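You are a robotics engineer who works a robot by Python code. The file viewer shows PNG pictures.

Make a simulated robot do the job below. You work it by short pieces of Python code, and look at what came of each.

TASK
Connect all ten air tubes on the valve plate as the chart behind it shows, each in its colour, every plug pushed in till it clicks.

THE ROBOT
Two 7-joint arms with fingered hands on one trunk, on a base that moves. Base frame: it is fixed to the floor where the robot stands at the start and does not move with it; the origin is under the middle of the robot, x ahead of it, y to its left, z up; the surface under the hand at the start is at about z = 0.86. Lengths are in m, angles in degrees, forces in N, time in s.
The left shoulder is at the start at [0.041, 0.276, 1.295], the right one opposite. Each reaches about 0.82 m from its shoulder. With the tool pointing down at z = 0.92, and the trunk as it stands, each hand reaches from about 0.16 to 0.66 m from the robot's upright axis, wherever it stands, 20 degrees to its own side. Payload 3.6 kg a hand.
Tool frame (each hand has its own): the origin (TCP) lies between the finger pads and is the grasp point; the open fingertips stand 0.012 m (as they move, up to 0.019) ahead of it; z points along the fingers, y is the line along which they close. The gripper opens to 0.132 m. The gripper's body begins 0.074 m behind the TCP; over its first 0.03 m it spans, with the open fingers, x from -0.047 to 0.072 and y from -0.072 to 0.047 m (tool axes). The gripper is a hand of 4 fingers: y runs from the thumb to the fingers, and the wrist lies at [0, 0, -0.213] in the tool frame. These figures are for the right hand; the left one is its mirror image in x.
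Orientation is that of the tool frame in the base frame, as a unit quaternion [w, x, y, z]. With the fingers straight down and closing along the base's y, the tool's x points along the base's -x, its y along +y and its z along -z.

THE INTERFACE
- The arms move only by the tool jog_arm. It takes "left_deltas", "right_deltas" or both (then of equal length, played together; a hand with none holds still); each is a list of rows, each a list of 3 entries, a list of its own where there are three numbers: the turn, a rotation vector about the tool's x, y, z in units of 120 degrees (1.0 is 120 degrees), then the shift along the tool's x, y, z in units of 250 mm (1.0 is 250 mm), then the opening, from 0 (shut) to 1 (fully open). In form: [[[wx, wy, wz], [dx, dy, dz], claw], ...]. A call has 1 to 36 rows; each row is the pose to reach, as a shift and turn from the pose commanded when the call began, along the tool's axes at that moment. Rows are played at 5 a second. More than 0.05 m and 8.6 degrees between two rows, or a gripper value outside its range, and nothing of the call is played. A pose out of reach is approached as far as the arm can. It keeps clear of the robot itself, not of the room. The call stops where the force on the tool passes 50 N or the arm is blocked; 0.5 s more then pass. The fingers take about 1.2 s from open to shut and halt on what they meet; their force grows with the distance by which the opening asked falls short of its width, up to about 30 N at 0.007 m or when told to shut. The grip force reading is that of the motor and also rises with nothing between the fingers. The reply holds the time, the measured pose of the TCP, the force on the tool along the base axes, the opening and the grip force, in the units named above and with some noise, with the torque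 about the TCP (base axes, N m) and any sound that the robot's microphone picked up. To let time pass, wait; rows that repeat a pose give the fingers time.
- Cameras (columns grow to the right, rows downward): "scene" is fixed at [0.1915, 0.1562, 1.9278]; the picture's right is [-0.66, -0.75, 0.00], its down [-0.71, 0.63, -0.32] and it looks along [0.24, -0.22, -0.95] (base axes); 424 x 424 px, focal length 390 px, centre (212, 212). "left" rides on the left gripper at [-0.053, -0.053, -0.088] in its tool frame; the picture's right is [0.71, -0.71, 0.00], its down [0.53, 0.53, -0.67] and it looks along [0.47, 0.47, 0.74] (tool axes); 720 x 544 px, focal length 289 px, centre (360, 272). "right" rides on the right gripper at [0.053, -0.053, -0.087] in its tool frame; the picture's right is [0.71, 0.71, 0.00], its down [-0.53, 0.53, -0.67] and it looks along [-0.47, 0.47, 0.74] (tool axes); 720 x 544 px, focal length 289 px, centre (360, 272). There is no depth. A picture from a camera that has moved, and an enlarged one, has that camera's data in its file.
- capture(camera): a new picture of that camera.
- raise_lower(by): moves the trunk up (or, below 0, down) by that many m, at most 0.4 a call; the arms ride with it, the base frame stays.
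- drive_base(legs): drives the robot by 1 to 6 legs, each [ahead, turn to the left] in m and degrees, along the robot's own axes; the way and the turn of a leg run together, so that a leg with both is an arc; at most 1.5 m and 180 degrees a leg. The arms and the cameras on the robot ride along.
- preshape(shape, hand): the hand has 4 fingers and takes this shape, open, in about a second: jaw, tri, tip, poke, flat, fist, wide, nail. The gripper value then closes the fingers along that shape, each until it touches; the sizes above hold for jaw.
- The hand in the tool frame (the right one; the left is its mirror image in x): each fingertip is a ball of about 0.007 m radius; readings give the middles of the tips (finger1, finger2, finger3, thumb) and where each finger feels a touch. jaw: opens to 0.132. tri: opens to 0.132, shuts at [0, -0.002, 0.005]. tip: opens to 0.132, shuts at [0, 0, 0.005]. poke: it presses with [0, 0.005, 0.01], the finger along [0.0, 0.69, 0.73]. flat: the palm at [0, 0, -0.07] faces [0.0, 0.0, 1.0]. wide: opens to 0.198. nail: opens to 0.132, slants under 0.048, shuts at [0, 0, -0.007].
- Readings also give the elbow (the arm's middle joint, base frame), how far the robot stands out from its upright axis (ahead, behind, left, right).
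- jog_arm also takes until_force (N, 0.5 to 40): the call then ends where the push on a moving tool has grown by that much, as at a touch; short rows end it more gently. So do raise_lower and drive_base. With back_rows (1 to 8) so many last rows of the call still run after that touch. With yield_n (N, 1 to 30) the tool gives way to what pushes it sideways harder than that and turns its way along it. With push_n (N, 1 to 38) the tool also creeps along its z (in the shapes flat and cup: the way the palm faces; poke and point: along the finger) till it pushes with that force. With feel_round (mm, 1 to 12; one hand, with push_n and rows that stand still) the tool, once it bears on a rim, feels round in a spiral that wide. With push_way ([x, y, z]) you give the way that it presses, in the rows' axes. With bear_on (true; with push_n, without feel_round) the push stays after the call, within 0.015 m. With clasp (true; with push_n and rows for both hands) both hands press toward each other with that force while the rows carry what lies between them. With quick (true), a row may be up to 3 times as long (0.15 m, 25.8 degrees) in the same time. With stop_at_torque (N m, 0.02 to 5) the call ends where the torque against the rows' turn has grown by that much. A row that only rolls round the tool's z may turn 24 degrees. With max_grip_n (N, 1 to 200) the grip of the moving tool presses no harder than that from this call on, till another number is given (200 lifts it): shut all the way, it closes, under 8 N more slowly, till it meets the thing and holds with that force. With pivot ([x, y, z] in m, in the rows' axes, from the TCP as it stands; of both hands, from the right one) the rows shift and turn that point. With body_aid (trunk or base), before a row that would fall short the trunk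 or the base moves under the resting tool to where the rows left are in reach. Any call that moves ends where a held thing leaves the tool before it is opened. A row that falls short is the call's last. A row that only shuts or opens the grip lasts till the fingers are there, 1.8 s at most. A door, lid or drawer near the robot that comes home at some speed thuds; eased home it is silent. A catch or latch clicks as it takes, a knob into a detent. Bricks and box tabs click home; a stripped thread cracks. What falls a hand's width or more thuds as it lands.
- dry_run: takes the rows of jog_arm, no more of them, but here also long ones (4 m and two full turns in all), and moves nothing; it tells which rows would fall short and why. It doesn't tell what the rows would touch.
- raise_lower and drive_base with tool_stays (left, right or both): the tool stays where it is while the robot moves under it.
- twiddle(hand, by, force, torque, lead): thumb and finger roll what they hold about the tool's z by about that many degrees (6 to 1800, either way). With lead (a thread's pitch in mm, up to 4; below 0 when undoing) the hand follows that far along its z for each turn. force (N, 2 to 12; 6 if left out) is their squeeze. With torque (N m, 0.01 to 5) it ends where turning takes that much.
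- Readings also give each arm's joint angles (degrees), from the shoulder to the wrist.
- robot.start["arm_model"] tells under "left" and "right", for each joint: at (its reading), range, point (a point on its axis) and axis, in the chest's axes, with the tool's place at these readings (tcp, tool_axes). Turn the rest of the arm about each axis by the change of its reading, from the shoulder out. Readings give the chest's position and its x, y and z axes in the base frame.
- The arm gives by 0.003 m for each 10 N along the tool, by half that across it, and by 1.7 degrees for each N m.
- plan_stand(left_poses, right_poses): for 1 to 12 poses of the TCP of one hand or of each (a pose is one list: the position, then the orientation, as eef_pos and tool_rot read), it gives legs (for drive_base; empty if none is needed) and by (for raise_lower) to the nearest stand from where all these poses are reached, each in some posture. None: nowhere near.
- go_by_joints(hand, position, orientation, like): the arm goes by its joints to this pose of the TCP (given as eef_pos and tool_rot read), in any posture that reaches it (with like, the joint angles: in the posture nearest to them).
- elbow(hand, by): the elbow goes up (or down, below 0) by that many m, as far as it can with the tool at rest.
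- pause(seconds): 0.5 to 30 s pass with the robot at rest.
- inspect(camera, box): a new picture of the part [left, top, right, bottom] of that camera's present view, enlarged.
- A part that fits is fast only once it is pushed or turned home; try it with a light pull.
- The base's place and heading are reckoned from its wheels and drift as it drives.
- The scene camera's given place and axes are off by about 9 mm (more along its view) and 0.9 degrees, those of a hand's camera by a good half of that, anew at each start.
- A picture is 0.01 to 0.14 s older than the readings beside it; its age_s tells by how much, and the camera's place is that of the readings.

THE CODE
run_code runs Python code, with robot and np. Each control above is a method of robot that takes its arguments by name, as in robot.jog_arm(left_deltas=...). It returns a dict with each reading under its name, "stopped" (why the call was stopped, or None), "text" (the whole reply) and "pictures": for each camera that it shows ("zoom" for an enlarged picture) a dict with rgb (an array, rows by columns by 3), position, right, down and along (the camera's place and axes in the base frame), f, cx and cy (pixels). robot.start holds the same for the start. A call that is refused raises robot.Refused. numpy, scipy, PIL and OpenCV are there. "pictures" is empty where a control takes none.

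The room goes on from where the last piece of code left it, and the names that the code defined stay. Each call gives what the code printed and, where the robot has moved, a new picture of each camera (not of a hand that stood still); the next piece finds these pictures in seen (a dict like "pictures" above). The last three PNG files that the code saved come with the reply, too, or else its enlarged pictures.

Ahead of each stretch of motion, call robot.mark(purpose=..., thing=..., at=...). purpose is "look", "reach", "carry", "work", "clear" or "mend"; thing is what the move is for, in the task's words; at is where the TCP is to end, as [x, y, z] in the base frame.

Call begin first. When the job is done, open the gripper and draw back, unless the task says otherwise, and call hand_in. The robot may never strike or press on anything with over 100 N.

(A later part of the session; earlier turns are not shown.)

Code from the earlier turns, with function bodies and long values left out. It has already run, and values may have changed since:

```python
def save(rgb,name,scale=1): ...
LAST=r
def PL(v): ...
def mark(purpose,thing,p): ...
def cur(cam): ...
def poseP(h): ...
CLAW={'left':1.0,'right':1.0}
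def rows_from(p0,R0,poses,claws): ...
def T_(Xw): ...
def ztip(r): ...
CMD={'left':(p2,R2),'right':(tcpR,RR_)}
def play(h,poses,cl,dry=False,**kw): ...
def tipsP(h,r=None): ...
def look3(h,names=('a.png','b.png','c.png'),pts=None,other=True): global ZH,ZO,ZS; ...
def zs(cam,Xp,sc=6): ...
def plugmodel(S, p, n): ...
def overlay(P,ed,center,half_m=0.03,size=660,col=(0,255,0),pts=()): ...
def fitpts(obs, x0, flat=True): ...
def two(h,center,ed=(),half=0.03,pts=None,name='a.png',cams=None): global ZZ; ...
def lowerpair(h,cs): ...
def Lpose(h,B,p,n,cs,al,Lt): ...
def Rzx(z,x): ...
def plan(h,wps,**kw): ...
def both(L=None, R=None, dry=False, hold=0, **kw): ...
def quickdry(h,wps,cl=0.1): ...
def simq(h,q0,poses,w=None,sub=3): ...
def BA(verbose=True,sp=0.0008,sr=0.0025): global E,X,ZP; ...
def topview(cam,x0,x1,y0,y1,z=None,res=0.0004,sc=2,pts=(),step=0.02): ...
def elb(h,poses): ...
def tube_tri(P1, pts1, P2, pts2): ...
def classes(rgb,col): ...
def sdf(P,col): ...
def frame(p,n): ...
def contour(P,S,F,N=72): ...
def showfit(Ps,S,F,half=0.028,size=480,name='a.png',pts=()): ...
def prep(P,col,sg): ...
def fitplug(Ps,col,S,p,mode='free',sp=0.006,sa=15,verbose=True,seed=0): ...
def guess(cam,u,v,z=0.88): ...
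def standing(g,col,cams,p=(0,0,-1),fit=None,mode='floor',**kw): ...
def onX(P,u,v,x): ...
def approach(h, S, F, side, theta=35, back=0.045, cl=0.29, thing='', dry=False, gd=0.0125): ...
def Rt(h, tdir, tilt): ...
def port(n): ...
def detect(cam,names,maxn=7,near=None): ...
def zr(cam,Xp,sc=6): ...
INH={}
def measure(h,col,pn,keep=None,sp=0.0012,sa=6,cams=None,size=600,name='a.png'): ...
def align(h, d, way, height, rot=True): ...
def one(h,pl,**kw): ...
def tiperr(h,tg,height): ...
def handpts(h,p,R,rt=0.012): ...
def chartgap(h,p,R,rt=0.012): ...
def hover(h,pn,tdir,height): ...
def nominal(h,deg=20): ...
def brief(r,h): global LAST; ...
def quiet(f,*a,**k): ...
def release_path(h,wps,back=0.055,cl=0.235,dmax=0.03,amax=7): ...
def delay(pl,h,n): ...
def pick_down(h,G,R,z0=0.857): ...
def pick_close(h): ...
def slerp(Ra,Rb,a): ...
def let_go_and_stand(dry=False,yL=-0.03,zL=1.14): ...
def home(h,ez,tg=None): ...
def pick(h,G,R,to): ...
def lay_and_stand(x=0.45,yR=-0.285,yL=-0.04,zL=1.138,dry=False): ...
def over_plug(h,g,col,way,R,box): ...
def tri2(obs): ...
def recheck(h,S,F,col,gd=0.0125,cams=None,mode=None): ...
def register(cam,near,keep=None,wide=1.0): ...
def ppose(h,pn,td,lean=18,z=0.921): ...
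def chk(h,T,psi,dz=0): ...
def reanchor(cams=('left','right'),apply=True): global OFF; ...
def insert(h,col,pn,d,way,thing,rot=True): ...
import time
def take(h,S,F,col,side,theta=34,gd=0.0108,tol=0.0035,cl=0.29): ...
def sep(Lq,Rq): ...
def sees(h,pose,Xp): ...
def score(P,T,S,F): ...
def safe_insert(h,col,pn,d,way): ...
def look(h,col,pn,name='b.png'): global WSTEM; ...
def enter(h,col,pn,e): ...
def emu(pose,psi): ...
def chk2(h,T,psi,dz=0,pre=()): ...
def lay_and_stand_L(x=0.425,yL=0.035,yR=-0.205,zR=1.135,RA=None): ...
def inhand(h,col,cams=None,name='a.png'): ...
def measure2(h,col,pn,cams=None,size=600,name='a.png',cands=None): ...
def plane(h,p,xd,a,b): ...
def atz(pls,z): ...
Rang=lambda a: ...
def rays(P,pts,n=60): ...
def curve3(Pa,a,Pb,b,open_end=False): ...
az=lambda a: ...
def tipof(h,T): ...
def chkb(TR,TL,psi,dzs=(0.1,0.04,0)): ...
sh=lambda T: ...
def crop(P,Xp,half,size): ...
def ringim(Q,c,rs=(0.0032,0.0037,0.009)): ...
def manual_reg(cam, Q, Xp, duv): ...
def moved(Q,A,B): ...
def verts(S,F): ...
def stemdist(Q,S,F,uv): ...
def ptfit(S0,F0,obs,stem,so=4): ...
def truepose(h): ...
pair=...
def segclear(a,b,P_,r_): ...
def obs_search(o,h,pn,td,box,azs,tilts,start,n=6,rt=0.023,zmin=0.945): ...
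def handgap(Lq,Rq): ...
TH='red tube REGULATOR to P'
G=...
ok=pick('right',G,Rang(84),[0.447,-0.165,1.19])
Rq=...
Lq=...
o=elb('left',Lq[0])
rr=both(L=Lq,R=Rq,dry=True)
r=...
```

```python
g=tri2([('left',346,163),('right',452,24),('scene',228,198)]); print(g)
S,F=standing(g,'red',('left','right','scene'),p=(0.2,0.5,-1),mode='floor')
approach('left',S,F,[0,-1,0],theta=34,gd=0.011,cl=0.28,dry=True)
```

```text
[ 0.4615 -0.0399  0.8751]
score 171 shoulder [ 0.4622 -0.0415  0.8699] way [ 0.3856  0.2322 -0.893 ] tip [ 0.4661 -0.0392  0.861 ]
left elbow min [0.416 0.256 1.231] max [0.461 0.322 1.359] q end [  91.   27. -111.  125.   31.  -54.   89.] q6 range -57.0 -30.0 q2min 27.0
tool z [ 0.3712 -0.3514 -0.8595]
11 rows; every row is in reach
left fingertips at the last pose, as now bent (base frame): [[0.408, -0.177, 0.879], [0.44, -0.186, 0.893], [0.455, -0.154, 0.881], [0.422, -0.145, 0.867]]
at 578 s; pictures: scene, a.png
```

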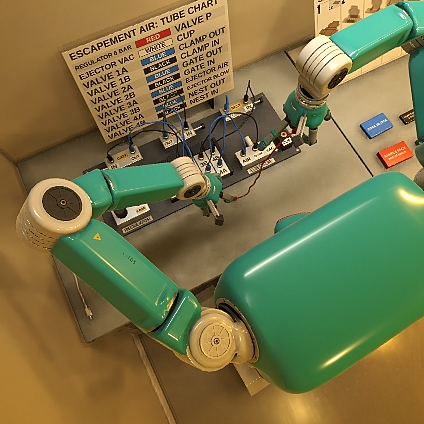

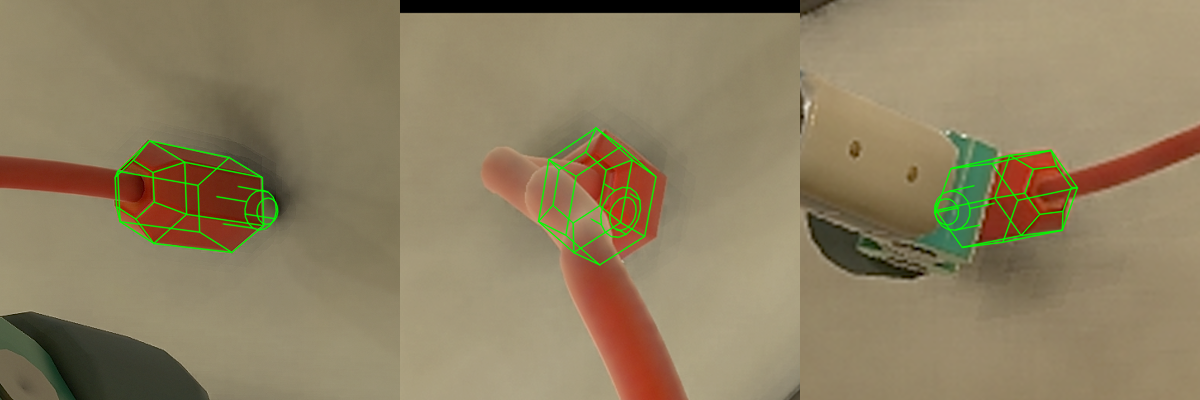

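```python
for a in (-110,-125):
    approach('left',S,F,az(a)+[0],theta=35,gd=0.011,cl=0.27,dry=True)
```

```text
left elbow min [0.417 0.244 1.269] max [0.461 0.322 1.356] q end [  98.   27. -114.  119.   50.  -38.   62.] q6 range -38.0 -30.0 q2min 27.0
tool z [ 0.1891 -0.3354 -0.9229]
11 rows; every row is in reach
left fingertips at the last pose, as now bent (base frame): [[0.406, -0.169, 0.879], [0.434, -0.189, 0.89], [0.457, -0.162, 0.881], [0.429, -0.141, 0.87]]
left elbow min [0.417 0.222 1.29 ] max [0.459 0.324 1.355] q end [ 102.   24. -116.  112.   76.  -32.   30.] q6 range -33.0 -32.0 q2min 24.0
tool z [ 0.0548 -0.2651 -0.9627]
13 rows; every row is in reach
left fingertips at the last pose, as now bent (base frame): [[0.406, -0.162, 0.88], [0.428, -0.19, 0.887], [0.457, -0.168, 0.881], [0.434, -0.14, 0.873]]
at 578 s; pictures: scene
```

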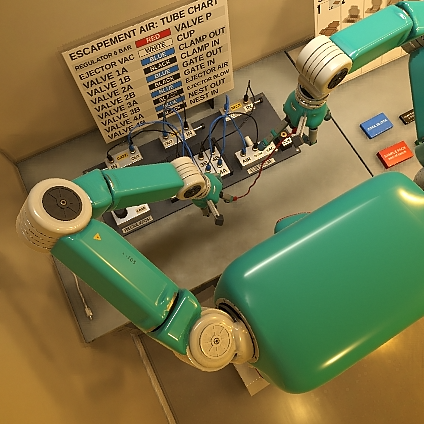

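```python
ok=take('left',S,F,'red',az(-112)+[0],theta=35,gd=0.011,cl=0.27); print(ok)
```

```text
left elbow min [0.417 0.241 1.273] max [0.46  0.322 1.356] q end [  99.   27. -115.  118.   53.  -37.   58.] q6 range -37.0 -30.0 q2min 27.0
tool z [ 0.1709 -0.3284 -0.929 ]
11 rows; every row is in reach
left fingertips at the last pose, as now bent (base frame): [[0.405, -0.168, 0.879], [0.433, -0.189, 0.89], [0.457, -0.163, 0.881], [0.429, -0.141, 0.87]]
t 580.7 
  left [ 0.46  -0.041  0.883] F [-0.2  0.4 -0.3] w 0.0352 grip 0.1 q [99, 27, -114, 119, 53, -37, 58] elb [0.46 0.25 1.27]
  left err mm [ 1.2  1.5 -1.1] deg [-0.28 -0.27 -0.11]
[[-0.0237, -0.0001, 0.0055], [0.0006, 0.0238, 0.0054], [0.0234, 0.0007, 0.0054], [0.0003, -0.0253, 0.0046]]
score 112 shoulder [ 0.4612 -0.041   0.8698] way [ 0.4279  0.2173 -0.8773] tip [ 0.4655 -0.0389  0.8611]
grasp point in tool [-2.8  0.2  4. ] angle 35.4
t 583.0 
  left [ 0.46  -0.041  0.883] F [ 0.5  0.  -0.1] w 0.0174 grip 13.2 q [99, 27, -114, 119, 53, -37, 58] elb [0.46 0.25 1.27]
  left err mm [ 1.   1.4 -0.7] deg [-0.28 -0.27 -0.11]
[[-0.0106, -0.0008, 0.003], [0.0003, 0.0094, 0.0019], [0.0103, 0.0001, 0.0025], [0.0004, -0.0111, 0.0033]] [[-0.007, -0.0015, 0.002], [0.0013, 0.0055, 0.0018], [0.0059, 0.0001, 0.0032], [-0.0011, -0.007, 0.0036]]
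True
at 583 s; pictures: scene, left, a.png
```

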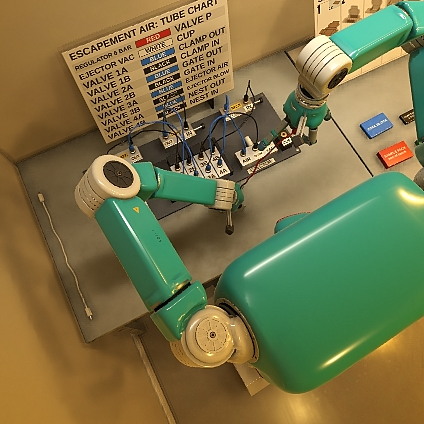

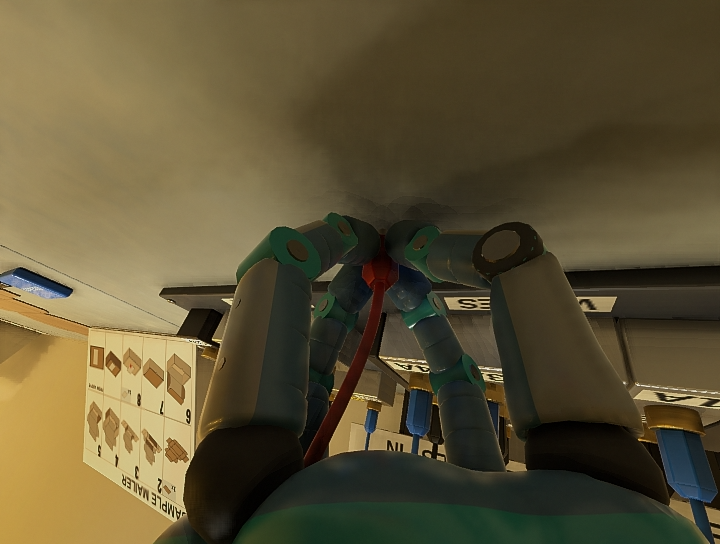

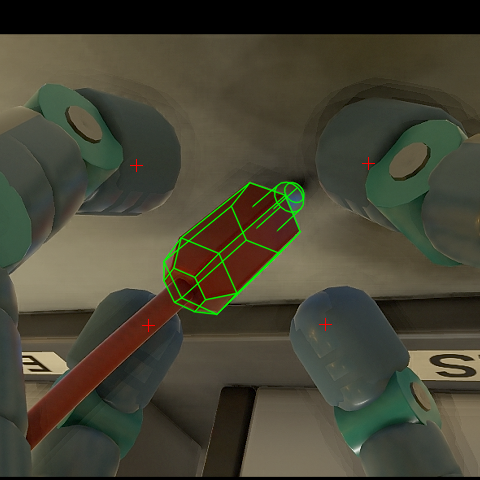

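```python
def lay_and_stand_R(x=0.44,yR=-0.28,yL=-0.03,zL=1.15):
    CMD['left']=poseP('left'); CMD['right']=poseP('right'); pR,RR=CMD['right']; pL,RL_=CMD['left']
    Rq=plan('right',[(np.array([x,0.3*pR[1]+0.7*yR,1.06]),RR,0),(np.array([x,yR,0.91]),RR,0),(np.array([x,yR,0.870]),RR,0)],dmax=0.026,amax=5)
    Lq=plan('left',[(pL+[0,0,0.03],RL_,0),(np.array([x,yL,0.97]),Rt('left',[0,-1],22),0)],dmax=0.009,amax=5)
    elb('right',Rq[0]); o=elb('left',Lq[0]); sep(Lq,Rq); rr=both(L=Lq,R=Rq,dry=True)
    if 'every row' not in rr['text'] or max(a_[1][1] for a_ in o)>0.41: return
    mark('carry',TH,[x,yR,0.870]); r=both(L=Lq,R=Rq)
    if r['stopped']: return
    CMD['left']=poseP('left'); pR,RR=CMD['right']=poseP('right')
    c0=CLAW['right']; CLAW['right']=0.2
    a=plan('right',[(pR+[0,-0.002,0.035],RR,0.25),(np.array([x+0.005,yL-0.22,0.99]),Rt('right',[0,1],22),1.0)],dmax=0.02,amax=7); CLAW['right']=c0
    Rq=([(pR,RR)]*2+a[0],[0.2,0.2]+a[1])
    Lq=delay(plan('left',[(np.array([x,yL,zL]),Rt('left',[0,-1],0),0)],dmax=0.022,amax=5),'left',5)
    o=elb('left',Lq[0]); rr=both(L=Lq,R=Rq,dry=True)
    if 'every row' not in rr['text'] or max(a_[1][1] for a_ in o)>0.41: return
    mark('reach',TH,[x,yL-0.1,0.885]); r=both(L=Lq,R=Rq)
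    r=robot.preshape(shape='jaw',hand='right'); brief(r,'right'); CLAW['right']=1
lay_and_stand_R(x=0.435,yR=-0.28,yL=-0.03,zL=1.152); time.sleep(2)
```

```text
right elbow min [ 0.404 -0.563  1.154] max [ 0.462 -0.455  1.334] q end [ 57.  61. -80. 133.  64. -78.  89.] q6 range -99.0 -78.0 q2min 51.0
left elbow min [0.438 0.245 1.275] max [0.46  0.284 1.338] q end [ 107.   38. -110.  124.   87.  -32.   57.] q6 range -37.0 -32.0 q2min 27.0
sep 0.234 0.32
15 rows; every row is in reach
left fingertips at the last pose, as now bent (base frame): [[0.402, -0.153, 0.971], [0.416, -0.156, 0.972], [0.42, -0.143, 0.966], [0.405, -0.139, 0.965]]
right fingertips at the last pose, as now bent (base frame): [[0.366, -0.302, 0.873], [0.354, -0.389, 0.879], [0.322, -0.462, 0.87], [0.332, -0.383, 0.879]]
t 590.2 
  left [ 0.437 -0.031  0.97 ] F [ 0.1  0.2 -0.3] w 0.0175 grip 13.2 q [109, 38, -110, 124, 89, -31, 56] elb [0.44 0.28 1.34]
  right [ 0.434 -0.281  0.872] F [ 0.2  0.5 -0.6] w 0.0109 grip 4.9 q [57, 62, -80, 134, 65, -79, 89] elb [ 0.4  -0.56  1.15]
  left err mm [ 1.1 -2.3 -0.1] deg [-0.03  0.15 -0.04]
  right err mm [ 0.6 -0.7  2.7] deg [0.12 0.17 0.05]
left elbow min [0.383 0.242 1.343] max [0.437 0.277 1.448] q end [129.  38. -94. 111. 128. -70.  39.] q6 range -70.0 -30.0 q2min 37.0
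15 rows; every row is in reach
left fingertips at the last pose, as now bent (base frame): [[0.4, -0.15, 1.15], [0.415, -0.153, 1.15], [0.419, -0.139, 1.15], [0.405, -0.135, 1.15]]
right fingertips at the last pose, as now bent (base frame): [[0.312, -0.286, 1.013], [0.364, -0.355, 0.999], [0.396, -0.422, 0.966], [0.345, -0.365, 0.993]]
t 594.3 
  left [ 0.434 -0.029  1.154] F [ 0.1  0.  -1.4] w 0.0171 grip 12.1 q [130, 38, -94, 111, 128, -70, 39] elb [0.38 0.24 1.45]
  right [ 0.438 -0.248  0.989] F [-0.1  0.2  0.4] w 0.1319 grip 0.1 q [63, 78, -68, 141, 87, -60, 35] elb [ 0.37 -0.6   1.23]
  left err mm [-1.7 -0.5 -0. ] deg [-0.08  0.01  0.03]
  right err mm [-0.9  1.8 -1.1] deg [-0.21 -0.18 -0.21]
t 595.2 
  right [ 0.438 -0.248  0.989] F [-0.2  0.7 -0.5] w 0.1318 grip 0.0 q [63, 78, -68, 141, 87, -60, 35] elb [ 0.37 -0.6   1.23]
at 595 s; pictures: scene, right, left
```

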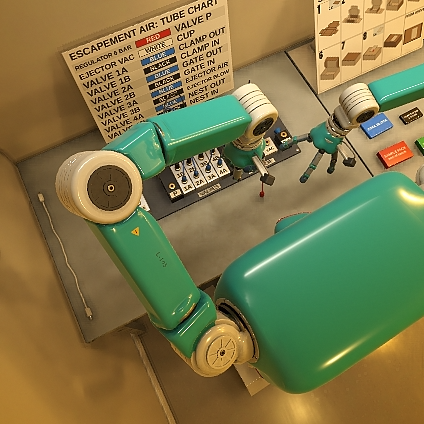

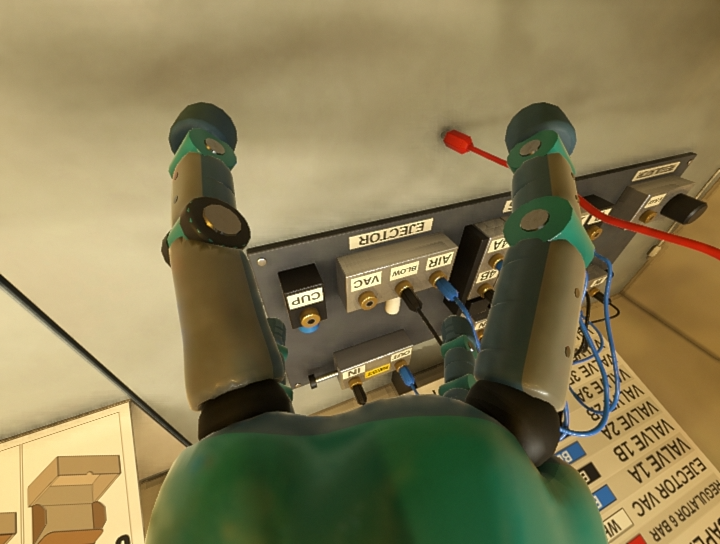

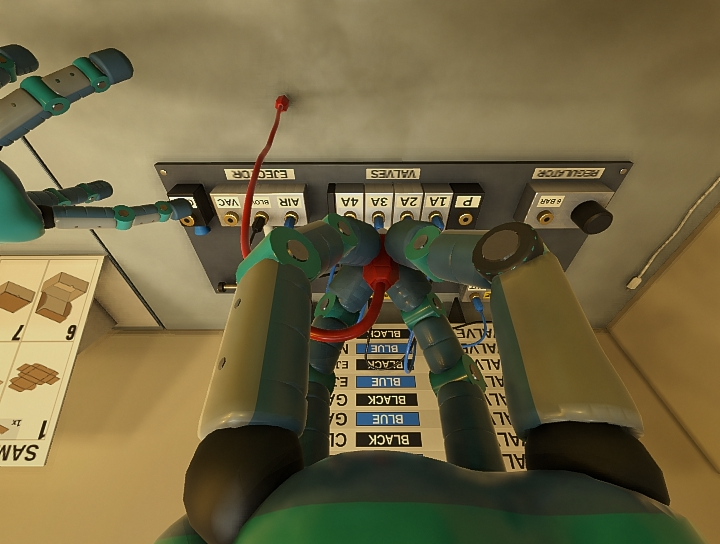

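```python
time.sleep(1)
g=tri2([('left',282,103),('right',457,142),('scene',262,194)]); print(g)
S,F=standing(g,'red',('right','left','scene'),p=(0,-0.1,-1),mode='free')
approach('right',S,F,[0,1,0],theta=35,gd=0.011,cl=0.27,dry=True)
```

```text
[ 0.4336 -0.1237  0.8805]
score 213 shoulder [ 0.434  -0.1244  0.8714] way [-0.014  -0.0679 -0.9976] tip [ 0.4339 -0.1251  0.8614]
right elbow min [ 0.368 -0.6    1.11 ] max [ 0.418 -0.522  1.227] q end [ 53.  51. -76. 128.  61. -53.  46.] q6 range -60.0 -53.0 q2min 51.0
tool z [-0.012   0.5166 -0.8561]
14 rows; every row is in reach
right fingertips at the last pose, as now bent (base frame): [[0.346, -0.179, 0.91], [0.446, -0.207, 0.908], [0.422, -0.293, 0.855], [0.322, -0.264, 0.856]]
at 595 s; pictures: scene, a.png
```

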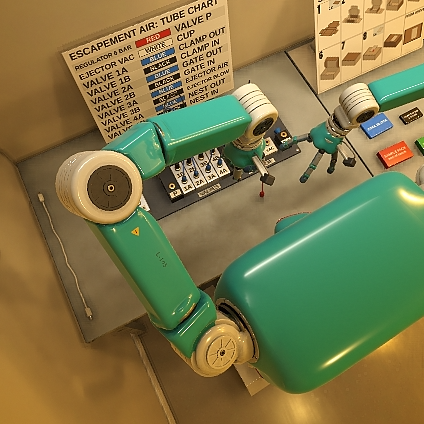

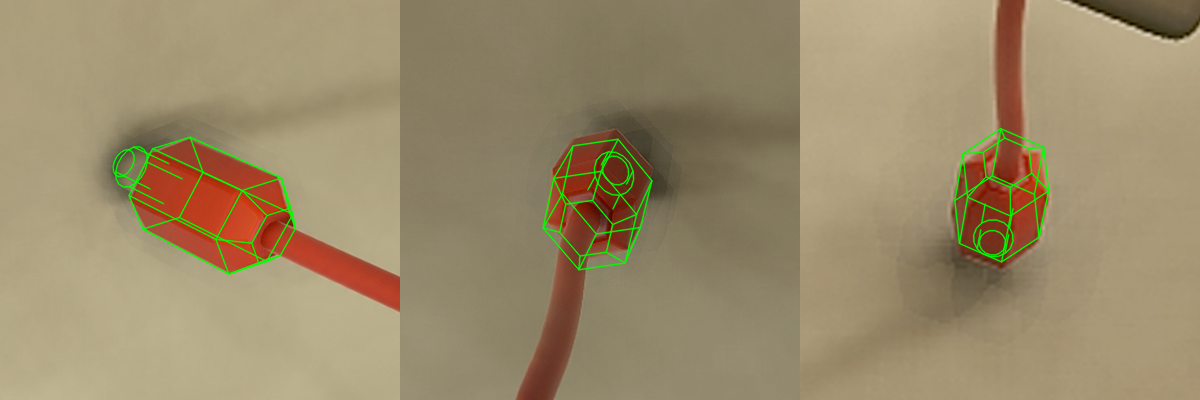

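```python
S=S+[-0.0008,0,-0.001]
ok=take('right',S,F,'red',[0,1,0],theta=37,gd=0.011,cl=0.27); print(ok)
if ok:
    inhand('right','red',('right',),name='b.png'); inhand('left','red',('left',),name='c.png')
    for h in ('left','right'):
        St,Ft=INH[h]; print(h,St,Ft[:,0],np.degrees(np.arccos(Ft[2,0])))
```

```text
right elbow min [ 0.368 -0.601  1.107] max [ 0.411 -0.528  1.227] q end [ 51.  52. -76. 128.  61. -51.  45.] q6 range -60.0 -51.0 q2min 52.0
tool z [-0.0117  0.5462 -0.8376]
14 rows; every row is in reach
right fingertips at the last pose, as now bent (base frame): [[0.345, -0.179, 0.911], [0.445, -0.208, 0.909], [0.422, -0.291, 0.852], [0.322, -0.262, 0.853]]
t 598.7 
  right [ 0.433 -0.127  0.885] F [ 0.5  0.  -0.1] w 0.0355 grip 0.1 q [52, 52, -76, 129, 61, -51, 46] elb [ 0.41 -0.53  1.11]
  right err mm [-0.7 -0.7 -1.9] deg [ 0.1  -0.03 -0.  ]
[[0.0245, -0.0005, 0.0058], [-0.0001, 0.0245, 0.0055], [-0.0251, 0.0006, 0.0059], [0.0001, -0.0243, 0.0047]]
score 109 shoulder [ 0.4328 -0.1242  0.8701] way [ 0.0594 -0.0012 -0.9982] tip [ 0.4334 -0.1243  0.8601]
grasp point in tool [1.  0.3 3.7] angle 33.5
t 601.2 
  right [ 0.433 -0.127  0.886] F [0.5 0.1 0.1] w 0.0167 grip 13.0 q [52, 52, -76, 129, 61, -51, 46] elb [ 0.41 -0.53  1.11]
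  right err mm [-0.7 -0.7 -1.8] deg [ 0.1  -0.04 -0.01]
[[0.009, 0.0012, 0.0025], [0.0005, 0.0118, 0.0034], [-0.0114, 0.0006, 0.0037], [0.0001, -0.012, 0.0042]] [[0.0061, -0.0001, 0.0011], [-0.0002, 0.0074, 0.002], [-0.0064, 0.0006, 0.0045], [-0.001, -0.0082, 0.0043]]
True
61.0 [-3.  -2.3 14.8] [-0.24 -0.18  0.95]
64.0 [-3.  -2.4 14.8] [-0.25 -0.19  0.95]
65.0 [-3.2 -2.3 14.8] [-0.25 -0.18  0.95]
64.0 [-2.9 -2.6 14.6] [-0.25 -0.19  0.95]
60.0 [ 1.6 -1.3 14.1] [ 0.06 -0.14  0.99]
60.0 [ 1.6 -1.3 14.2] [ 0.05 -0.14  0.99]
57.0 [ 1.5 -1.5 13.9] [ 0.06 -0.14  0.99]
51.0 [ 1.6 -1.5 14. ] [ 0.07 -0.14  0.99]
left [ 0.0016 -0.0013  0.0141] [ 0.0595 -0.1377  0.9887] 8.62772532347935
right [-0.0032 -0.0023  0.0148] [-0.2524 -0.1848  0.9498] 18.22565902444333
at 601 s; pictures: scene, right, a.png, b.png, c.png
```

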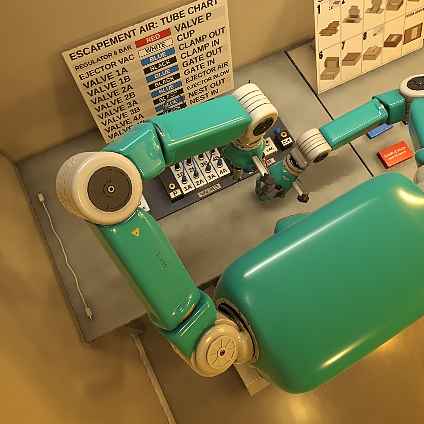

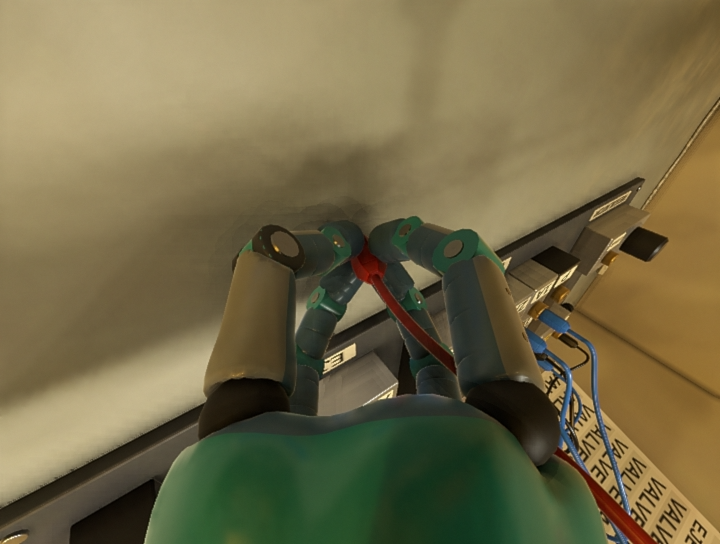

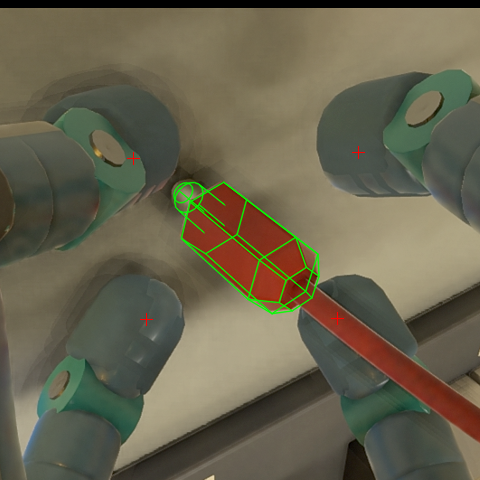

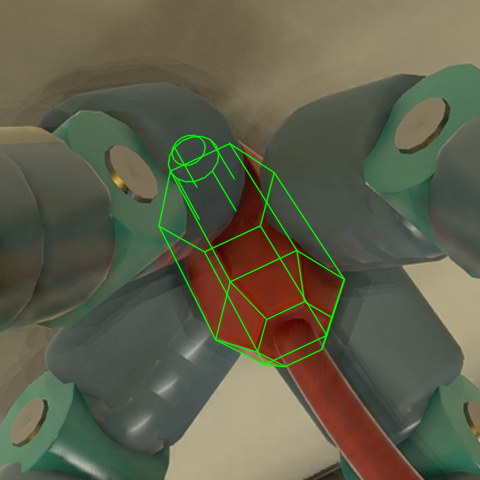

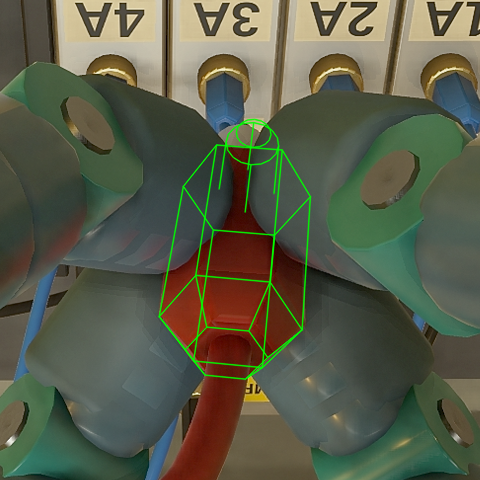

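```python
CMD['left']=poseP('left'); CMD['right']=poseP('right')
res=obs_search('right','left','REG',az(-90),(0.425,0.50,-0.025,0.10,0.96,1.04),(50,70,90),(10,20,30),[(np.array([0.44,-0.09,0.95]),CMD['right'][1],0)],rt=0.012,zmin=0.94)
TLo=(np.array([0.62,0.28,1.0]),Rt('left',az(-110),15))
for t in (0,15,70,80,90): print(t,chkb(hover('right','P',az(t),-0.019),TLo,0))
TL=hover('left','REG',az(-90),0.03); elb('left',plan('left',[(np.array([0.47,0.1,1.09]),Rt('left',az(-90),5),0),(*TL,0)])[0]);
```

```text
23
[ 0.503  0.5   -0.025  0.96  70.    30.    57.852  0.003  0.177] [618. 111.] elbow [ 0.48 -0.41  1.13] [ 66.  32. -70. 117.  58. -68.  75.]
[ 0.41   0.475  0.     0.96  70.    30.    53.362  0.003  0.161] [584. 158.] elbow [ 0.48 -0.39  1.12] [ 67.  27. -71. 117.  55. -71.  80.]
[ 0.368  0.5   -0.025  0.985 70.    30.    54.827  0.002  0.177] [584. 104.] elbow [ 0.48 -0.41  1.15] [ 69.  33. -68. 118.  61. -70.  76.]
[ 0.36   0.45  -0.025  0.96  70.    20.    52.839  0.003  0.188] [658. 188.] elbow [ 0.49 -0.38  1.14] [ 71.  27. -72. 119.  63. -79.  84.]
[ 0.322  0.45   0.     0.96  50.    30.    48.42   0.002  0.165] [635.  68.] elbow [ 0.47 -0.35  1.1 ] [ 64.  20. -71. 123.  42. -88. 106.]
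[ 0.278  0.45   0.025  0.96  50.    30.    45.093  0.002  0.144] [605.  98.] elbow [ 0.47 -0.33  1.1 ] [ 66.  16. -71. 118.  42. -87. 106.]
0 ("right hand would fall short: row 4 (row 4: the arm would meet the robot's body; short by 0.018 m and 0.0 degre", 61)
15 ('ok', 65)
70 ('ok', 65)
80 ('ok', 62)
90 ('ok', 58)
left elbow min [0.358 0.258 1.316] max [0.382 0.416 1.445] q end [  98.   64. -111.  107.  104.  -51.    5.] q6 range -69.0 -51.0 q2min 40.0
at 601 s; pictures: scene
```

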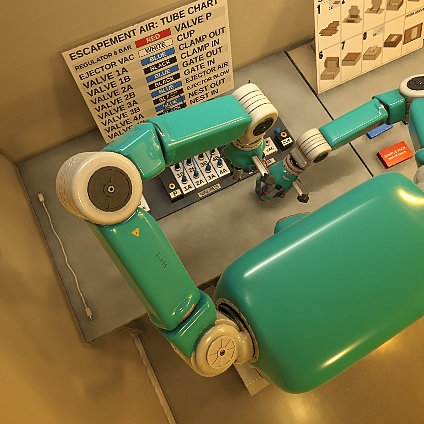

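```python
TL=hover('left','REG',az(-90),0.03); TR=(np.array([0.48,0.0,0.968]),Rt('right',az(70),30))
mark('carry',TH,TL[0])
r=robot.elbow(hand='left',by=0.04); brief(r,'left'); CMD['left']=poseP('left'); CMD['right']=poseP('right'); pR,RR=CMD['right']
Lq=plan('left',[(np.array([0.455,0.08,1.11]),Rt('left',az(-90),5),0),(np.array([0.535,0.19,1.03]),TL[1],0),(*TL,0)],dmax=0.022,amax=5)
Rq=plan('right',[(pR+[0.002,0.005,0.035],RR,0),(np.array([0.455,-0.06,0.965]),Rt('right',az(80),32),0),(*TR,0)],dmax=0.012,amax=4)
sep(Lq,Rq); o=elb('left',Lq[0]); elb('right',Rq[0]); g=handgap(Lq,Rq); print(sees('right',TR,port('REG')+[0,0,0.02])); rr=both(L=Lq,R=Rq,dry=True)
if 'every row' in rr['text'] and max(a[1][1] for a in o)<0.405 and g>0.02:
    r=both(L=Lq,R=Rq,hold=1); time.sleep(0.7)
    WSTEM=1; d,way,S=measure2('left','red','REG')
```

```text
t 602.2 
  left [ 0.435 -0.029  1.153] F [ 0.4 -0.4  0. ] w 0.0175 grip 13.2 q [142, 36, -108, 111, 140, -60, 29] elb [0.34 0.22 1.49]
sep 0.222 0.282
left elbow min [0.336 0.226 1.358] max [0.381 0.389 1.489] q end [ 110.   59. -128.  106.  115.  -40.   -1.] q6 range -59.0 -40.0 q2min 37.0
right elbow min [ 0.413 -0.529  1.111] max [ 0.48  -0.386  1.133] q end [ 68.  27. -70. 117.  56. -71.  80.] q6 range -71.0 -51.0 q2min 27.0
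hand gap 0.15 at row 0 of 18
(array([582., 151.]), array([ 0.395, -0.015,  1.044]))
18 rows; every row is in reach
left fingertips at the last pose, as now bent (base frame): [[0.589, 0.045, 0.962], [0.603, 0.042, 0.963], [0.606, 0.055, 0.962], [0.593, 0.06, 0.96]]
right fingertips at the last pose, as now bent (base frame): [[0.461, -0.118, 0.971], [0.473, -0.126, 0.972], [0.466, -0.137, 0.964], [0.452, -0.128, 0.963]]
t 606.5 
  left [0.564 0.21  0.963] F [0.8 0.3 0.1] w 0.0173 grip 12.6 q [108, 60, -125, 107, 111, -42, 1] elb [0.38 0.39 1.35]
  right [0.479 0.001 0.97 ] F [ 0.5  0.1 -0.9] w 0.0171 grip 13.4 q [68, 27, -69, 117, 57, -72, 80] elb [ 0.48 -0.39  1.13]
  left err mm [ 0.3  1.4 -1.4] deg [ 0.2  -0.34  0.07]
  right err mm [-0.7  1.6  1.2] deg [0.32 0.13 0.15]
left ports ['REG', 'P'] dv [-0.1  0.4 -0.2] [-0.01 -0.04  0.08] res 0.04
right ports ['REG', 'P', 'VAC', 'CUP'] dv [-0.   0.9 -0.6] [-0.05  0.06  0.03] res 0.06
102.0 [ 0.5 -1.5 29.2] [ 2.  -6.7]
100.0 [ 0.4 -1.8 29.3] [ 1.7 -7.3]
97.0 [ 0.6 -1.5 29.1] [ 2.2 -6.7]
91.0 [ 0.7 -1.4 29.1] [ 2.2 -6.6]
tip-port mm [ 0.5 -1.5 29.2] lean deg [ 2.  -6.7] in tool [ 0.2 -0.3 14.3] [-0.006 -0.032  0.999]
at 607 s; pictures: scene, right, left, a.png
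```

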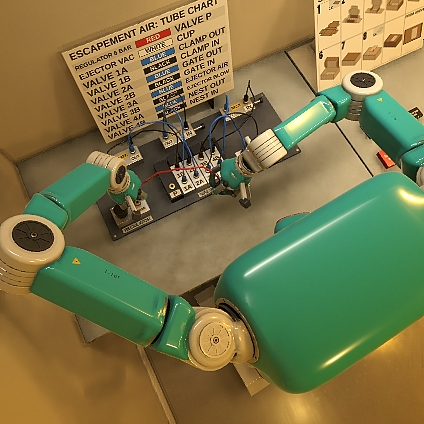

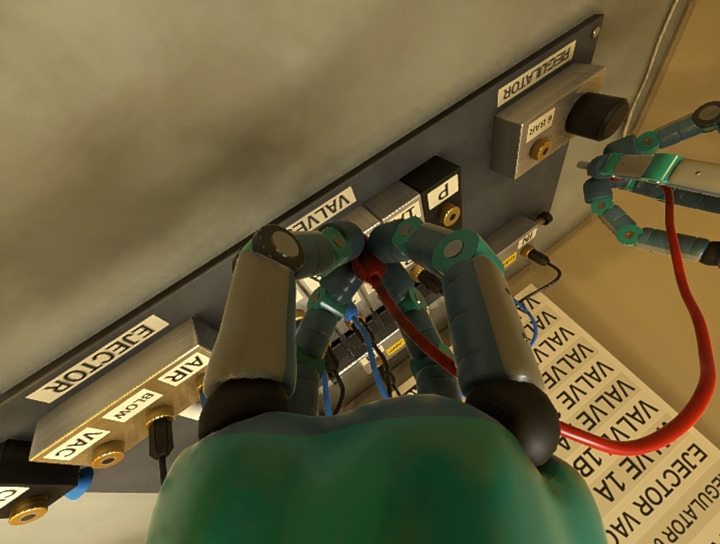

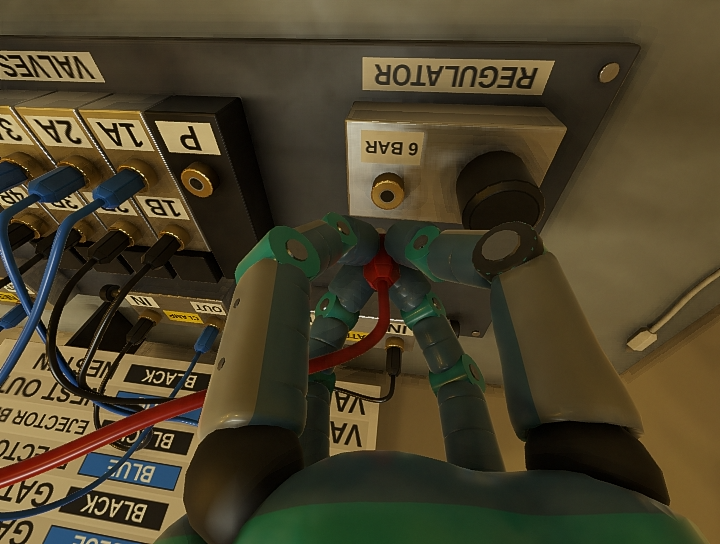

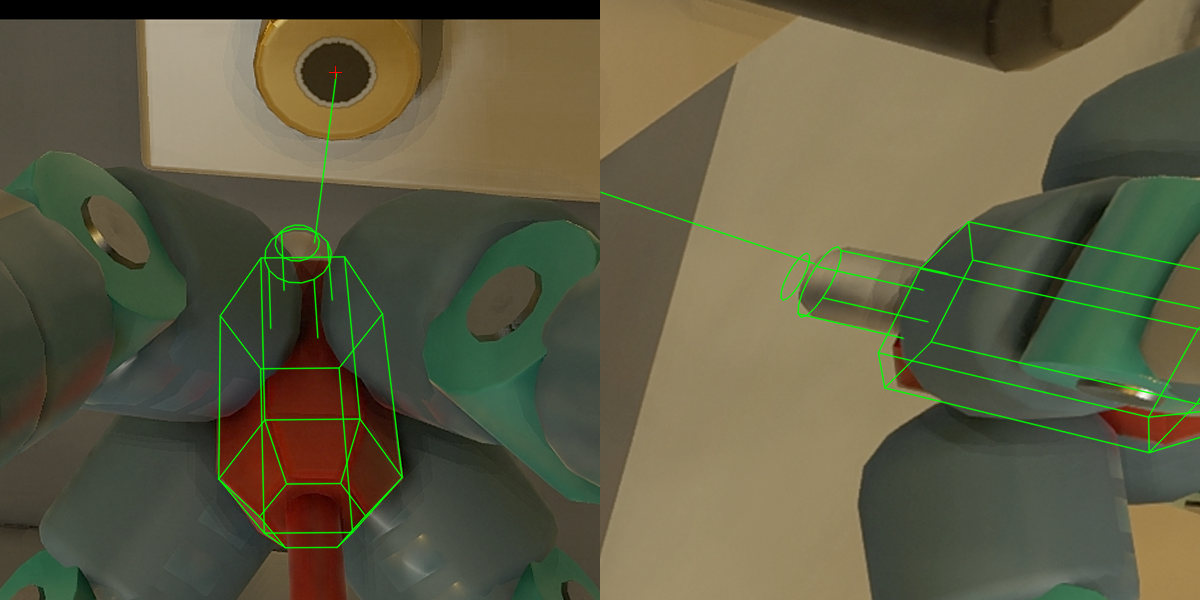

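```python
def pcrops(h,S,way,name='b.png'):
    o='right' if h=='left' else 'left'; c=S-0.006*way; Qs=[crop(zr(k,c,6),c,0.02,800) for k in (h,o)]
    save(np.hstack([Q['rgb'] for Q in Qs]),name); return Qs
Qs=pcrops('left',S,way)
```

```text
at 607 s; pictures: b.png
```

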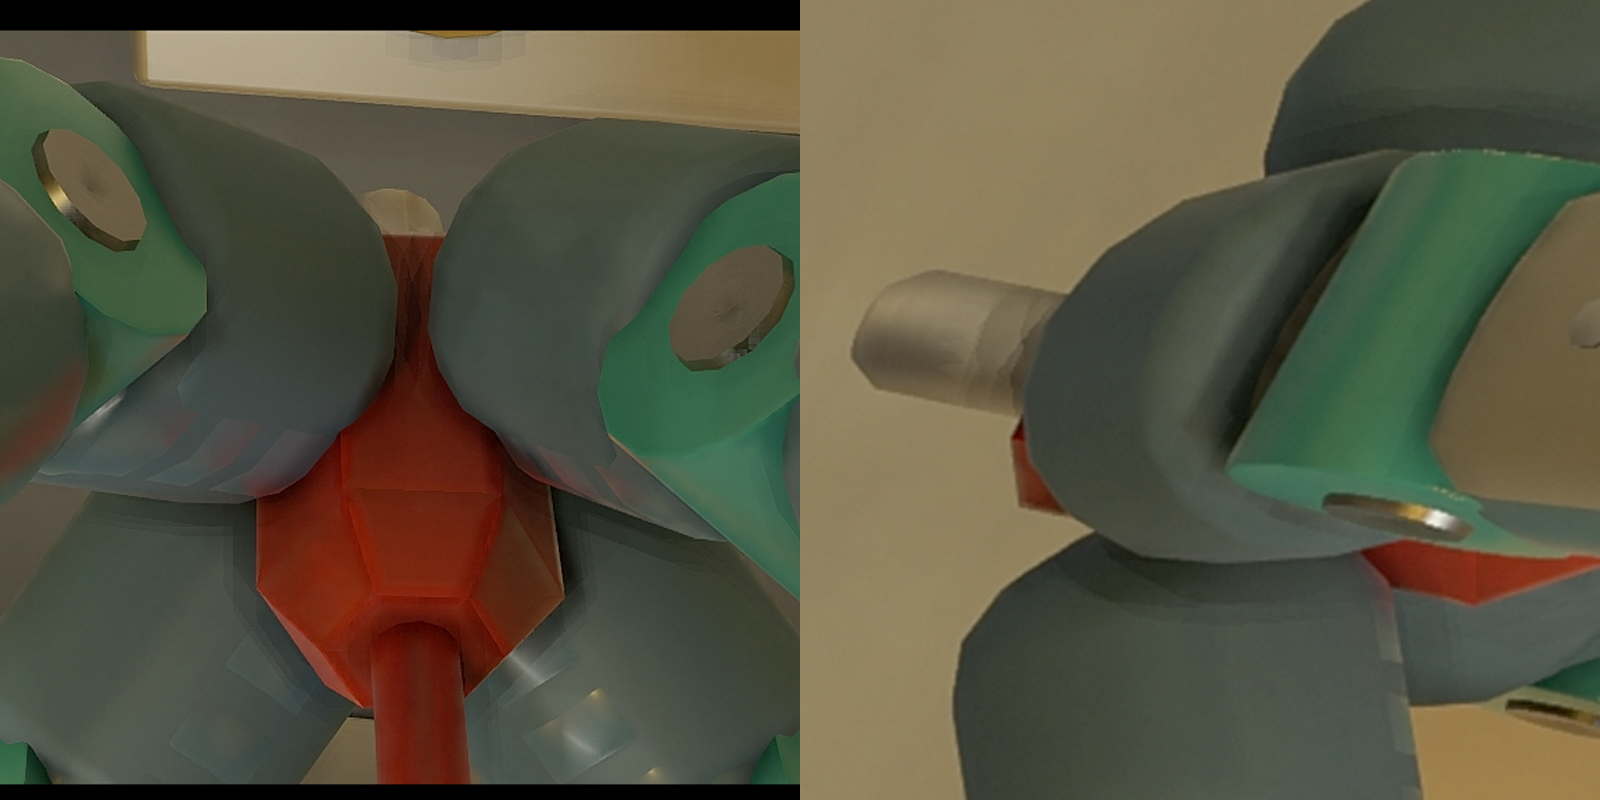

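```python
obs=[(Qs[0],[('B',(345,488)),('B',(505,493)),('B',(257,588)),('B',(564,597)),('C',(370,596)),('C',(468,598)),('C',(325,645)),('C',(507,650))]),
     (Qs[1],[('A',(211,440)),('A',(219,508)),('B',(674,605))])]
stem=[[(362,197),(395,189),(425,200),(442,232)],[(51,353),(80,389),(150,402),(210,415),(88,283),(132,270),(200,282),(255,293),(65,312)]]
p,R=truepose('left'); S3,F3=ptfit(S,R@INH['left'][1],obs,stem); tip=S3+0.01*F3[:,0]; print('tip-port',((tip-port('REG'))*1000).round(1),'lean',np.degrees(F3[:2,0]).round(1),((S3-p)@R*1000).round(1))
save(np.hstack([overlay(Q,plugmodel(S3,F3[:,0],F3[:,2]),S3-0.006*F3[:,0],0.02,600) for Q in Qs]),'c.png')
```

```text
res [-2  1 -2 -1 -3  0  1 -2  0  0  6 -1 -1  0  1  5 -3  6  1  2  0  4  1 -1  0 -2  1 -2  3 -1  2  2  4  3  0  0  1  2  0]
tip-port [ 0.4 -1.4 30. ] lean [ 4.  -6.7] [-0.1 -0.6 13.4]
at 607 s; pictures: c.png
```

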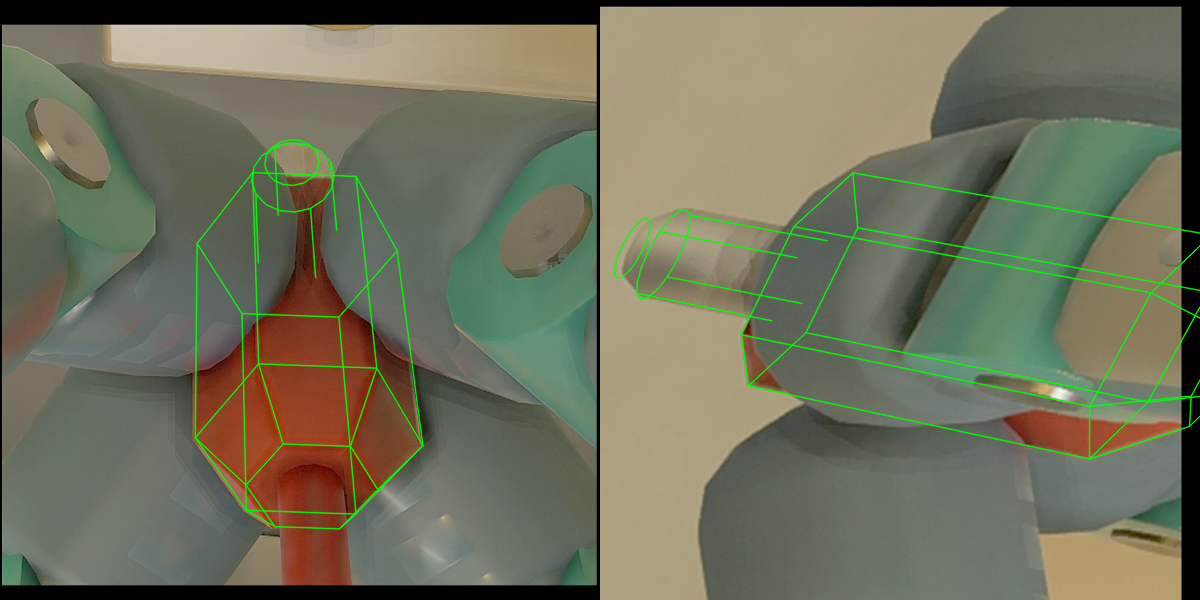

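```python
def lineup(h,col,pn,S3,F3,ht=0.0035):
    p,R=truepose(h); INH[h]=((S3-p)@R,R.T@F3); d=S3+0.01*F3[:,0]-port(pn); way=F3[:,0]; CMD[h]=poseP(h)
    a=align(h,d,way,ht); b=align(h,d,way,-0.011); c=align(h,d,way,-0.019)
    txt=quickdry(h,[a,c]); print(txt,chartgap(h,*b))
    if 'every row' not in txt or chartgap(h,*b)<0.006: return
    pl=plan(h,[a],dmax=0.008,amax=2.5); o=elb(h,pl[0]+[c])
    if h=='left' and max(k[1][1] for k in o)>0.41: return
    mark('work',TH,b[0]); r=one(h,pl,hold=1); time.sleep(0.4)
    e,way=look(h,col,pn); return e
e=lineup('left','red','REG',S3,F3); Qs=pair('left','REG')
```

```text
every row is in reach 0.1599
left elbow min [0.383 0.356 1.326] max [0.412 0.387 1.349] q end [ 104.   51. -127.  100.  110.  -44.    5.] q6 range -46.0 -43.0 q2min 51.0
t 608.2 
  left [0.563 0.208 0.939] F [-0.1 -0.4 -0.1] w 0.0168 grip 13.3 q [107, 53, -126, 102, 111, -47, 4] elb [0.4  0.36 1.34]
  left err mm [-0.2 -0.7  3.2] deg [-0.1   0.05 -0.02]
left ports ['P'] dv [ 0.2 -0.5 -0.2] [ 0.03 -0.02  0.11] res | right ports ['REG', 'P', 'VAC', 'CUP'] dv [-0.1  1.  -0.7] [
tip-port mm [-0.5 -0.8  5.8] lean deg [-0.2 -0.4] in tool [ 0.  -0.2 13.6] [ 0.014 -0.004  1.   ]
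at 608 s; pictures: scene, left, b.png, a.png
```

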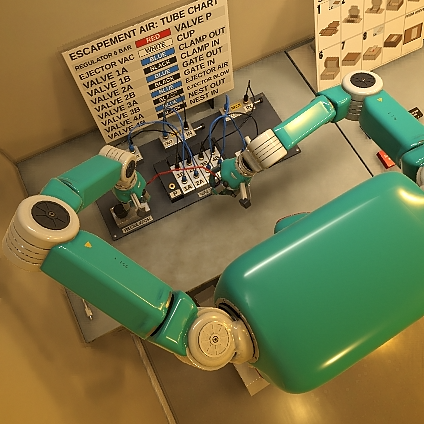

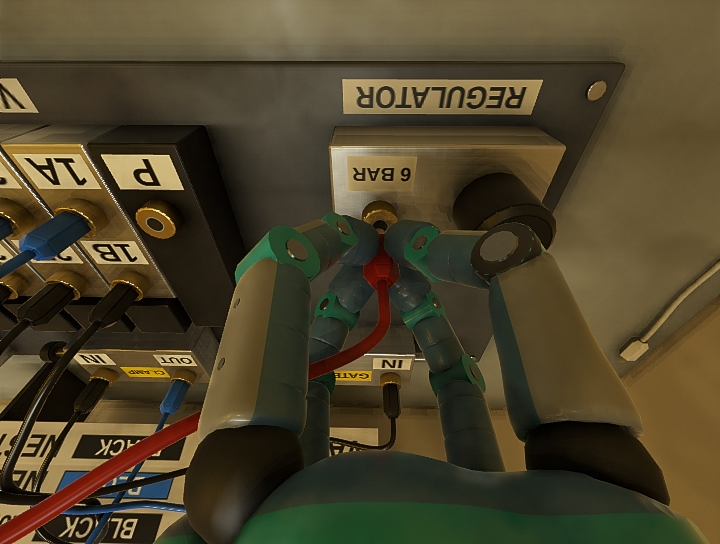

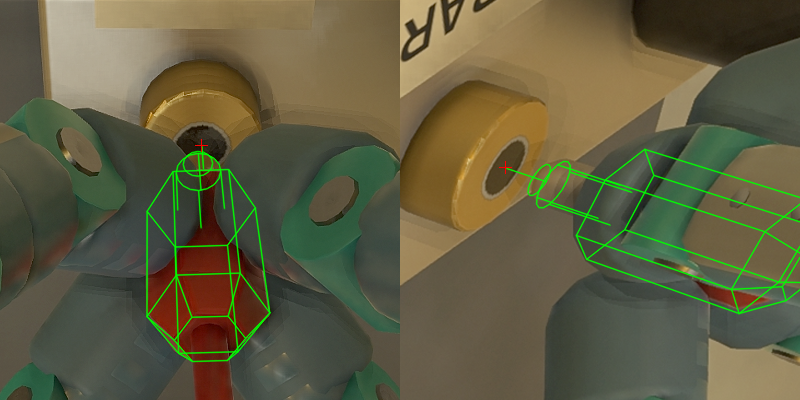

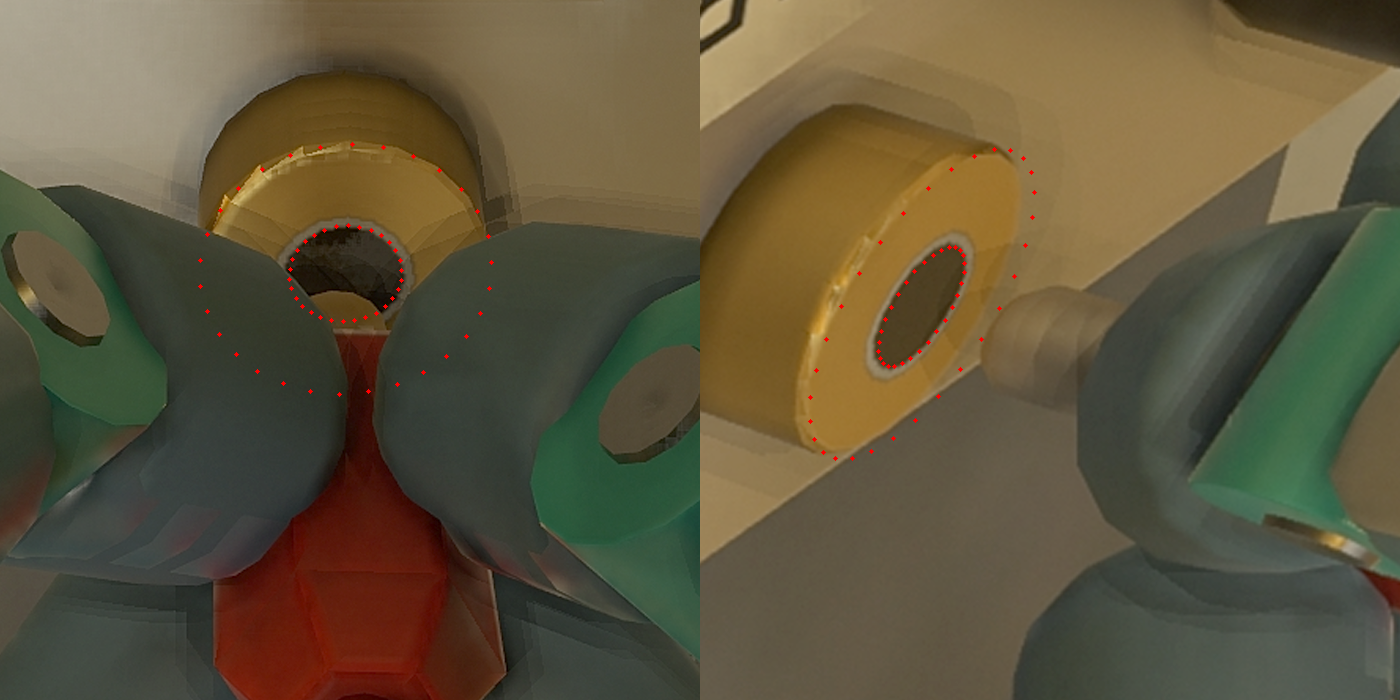

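```python
def feed(h,col,pn,e,gain=0.8):
    p,R=CMD[h]; dz=e[2]+0.0052; n=int(np.ceil(dz/0.002)); s=np.array([gain*e[0],gain*e[1],0])
    r=one(h,([(p-s*min(1,i/2)-[0,0,dz*i/n],R) for i in range(1,n+1)],[0]*n),until_force=6); time.sleep(0.3); e,_=look(h,col,pn); return e
def press(h,pn,depth):
    p,R=CMD[h]; F_=PL(LAST[h+'_wrist_force']); dz=0.0105-depth+0.0085-max(F_[2],0)*0.0005; n=int(np.ceil(dz/0.0025))
    side=np.array([*np.clip(F_[:2]*0.0002,-0.0007,0.0007),0])
    r=one(h,([(p+side-[0,0,dz*i/n],R) for i in range(1,n+1)],[0]*n),until_force=18); ok='snap' in r['text']; print('SNAP' if ok else 'no snap'); return ok
e=feed('left','red','REG',e); Qs=pair('left','REG')
```

```text
t 609.9 
  left [0.566 0.209 0.929] F [0.2 1.  4.3] w 0.0169 grip 13.4 q [105, 53, -126, 102, 110, -46, 4] elb [0.4  0.36 1.33]
  left err mm [-0.5 -0.3  4.7] deg [-0.13 -0.18  0.09]
left ports ['P'] dv [ 0.1 -0.2 -0.2] [ 0.01 -0.03  0.09] res | right ports ['P', 'VAC', 'CUP'] dv [-0.1  1.  -0.6] [-0.04  
tip-port mm [ 0.3  0.  -3.1] lean deg [ 0.4 -0.4] in tool [ 0.2  0.  13.3] [ 0.019 -0.     1.   ]
at 610 s; pictures: scene, left, b.png, a.png
```

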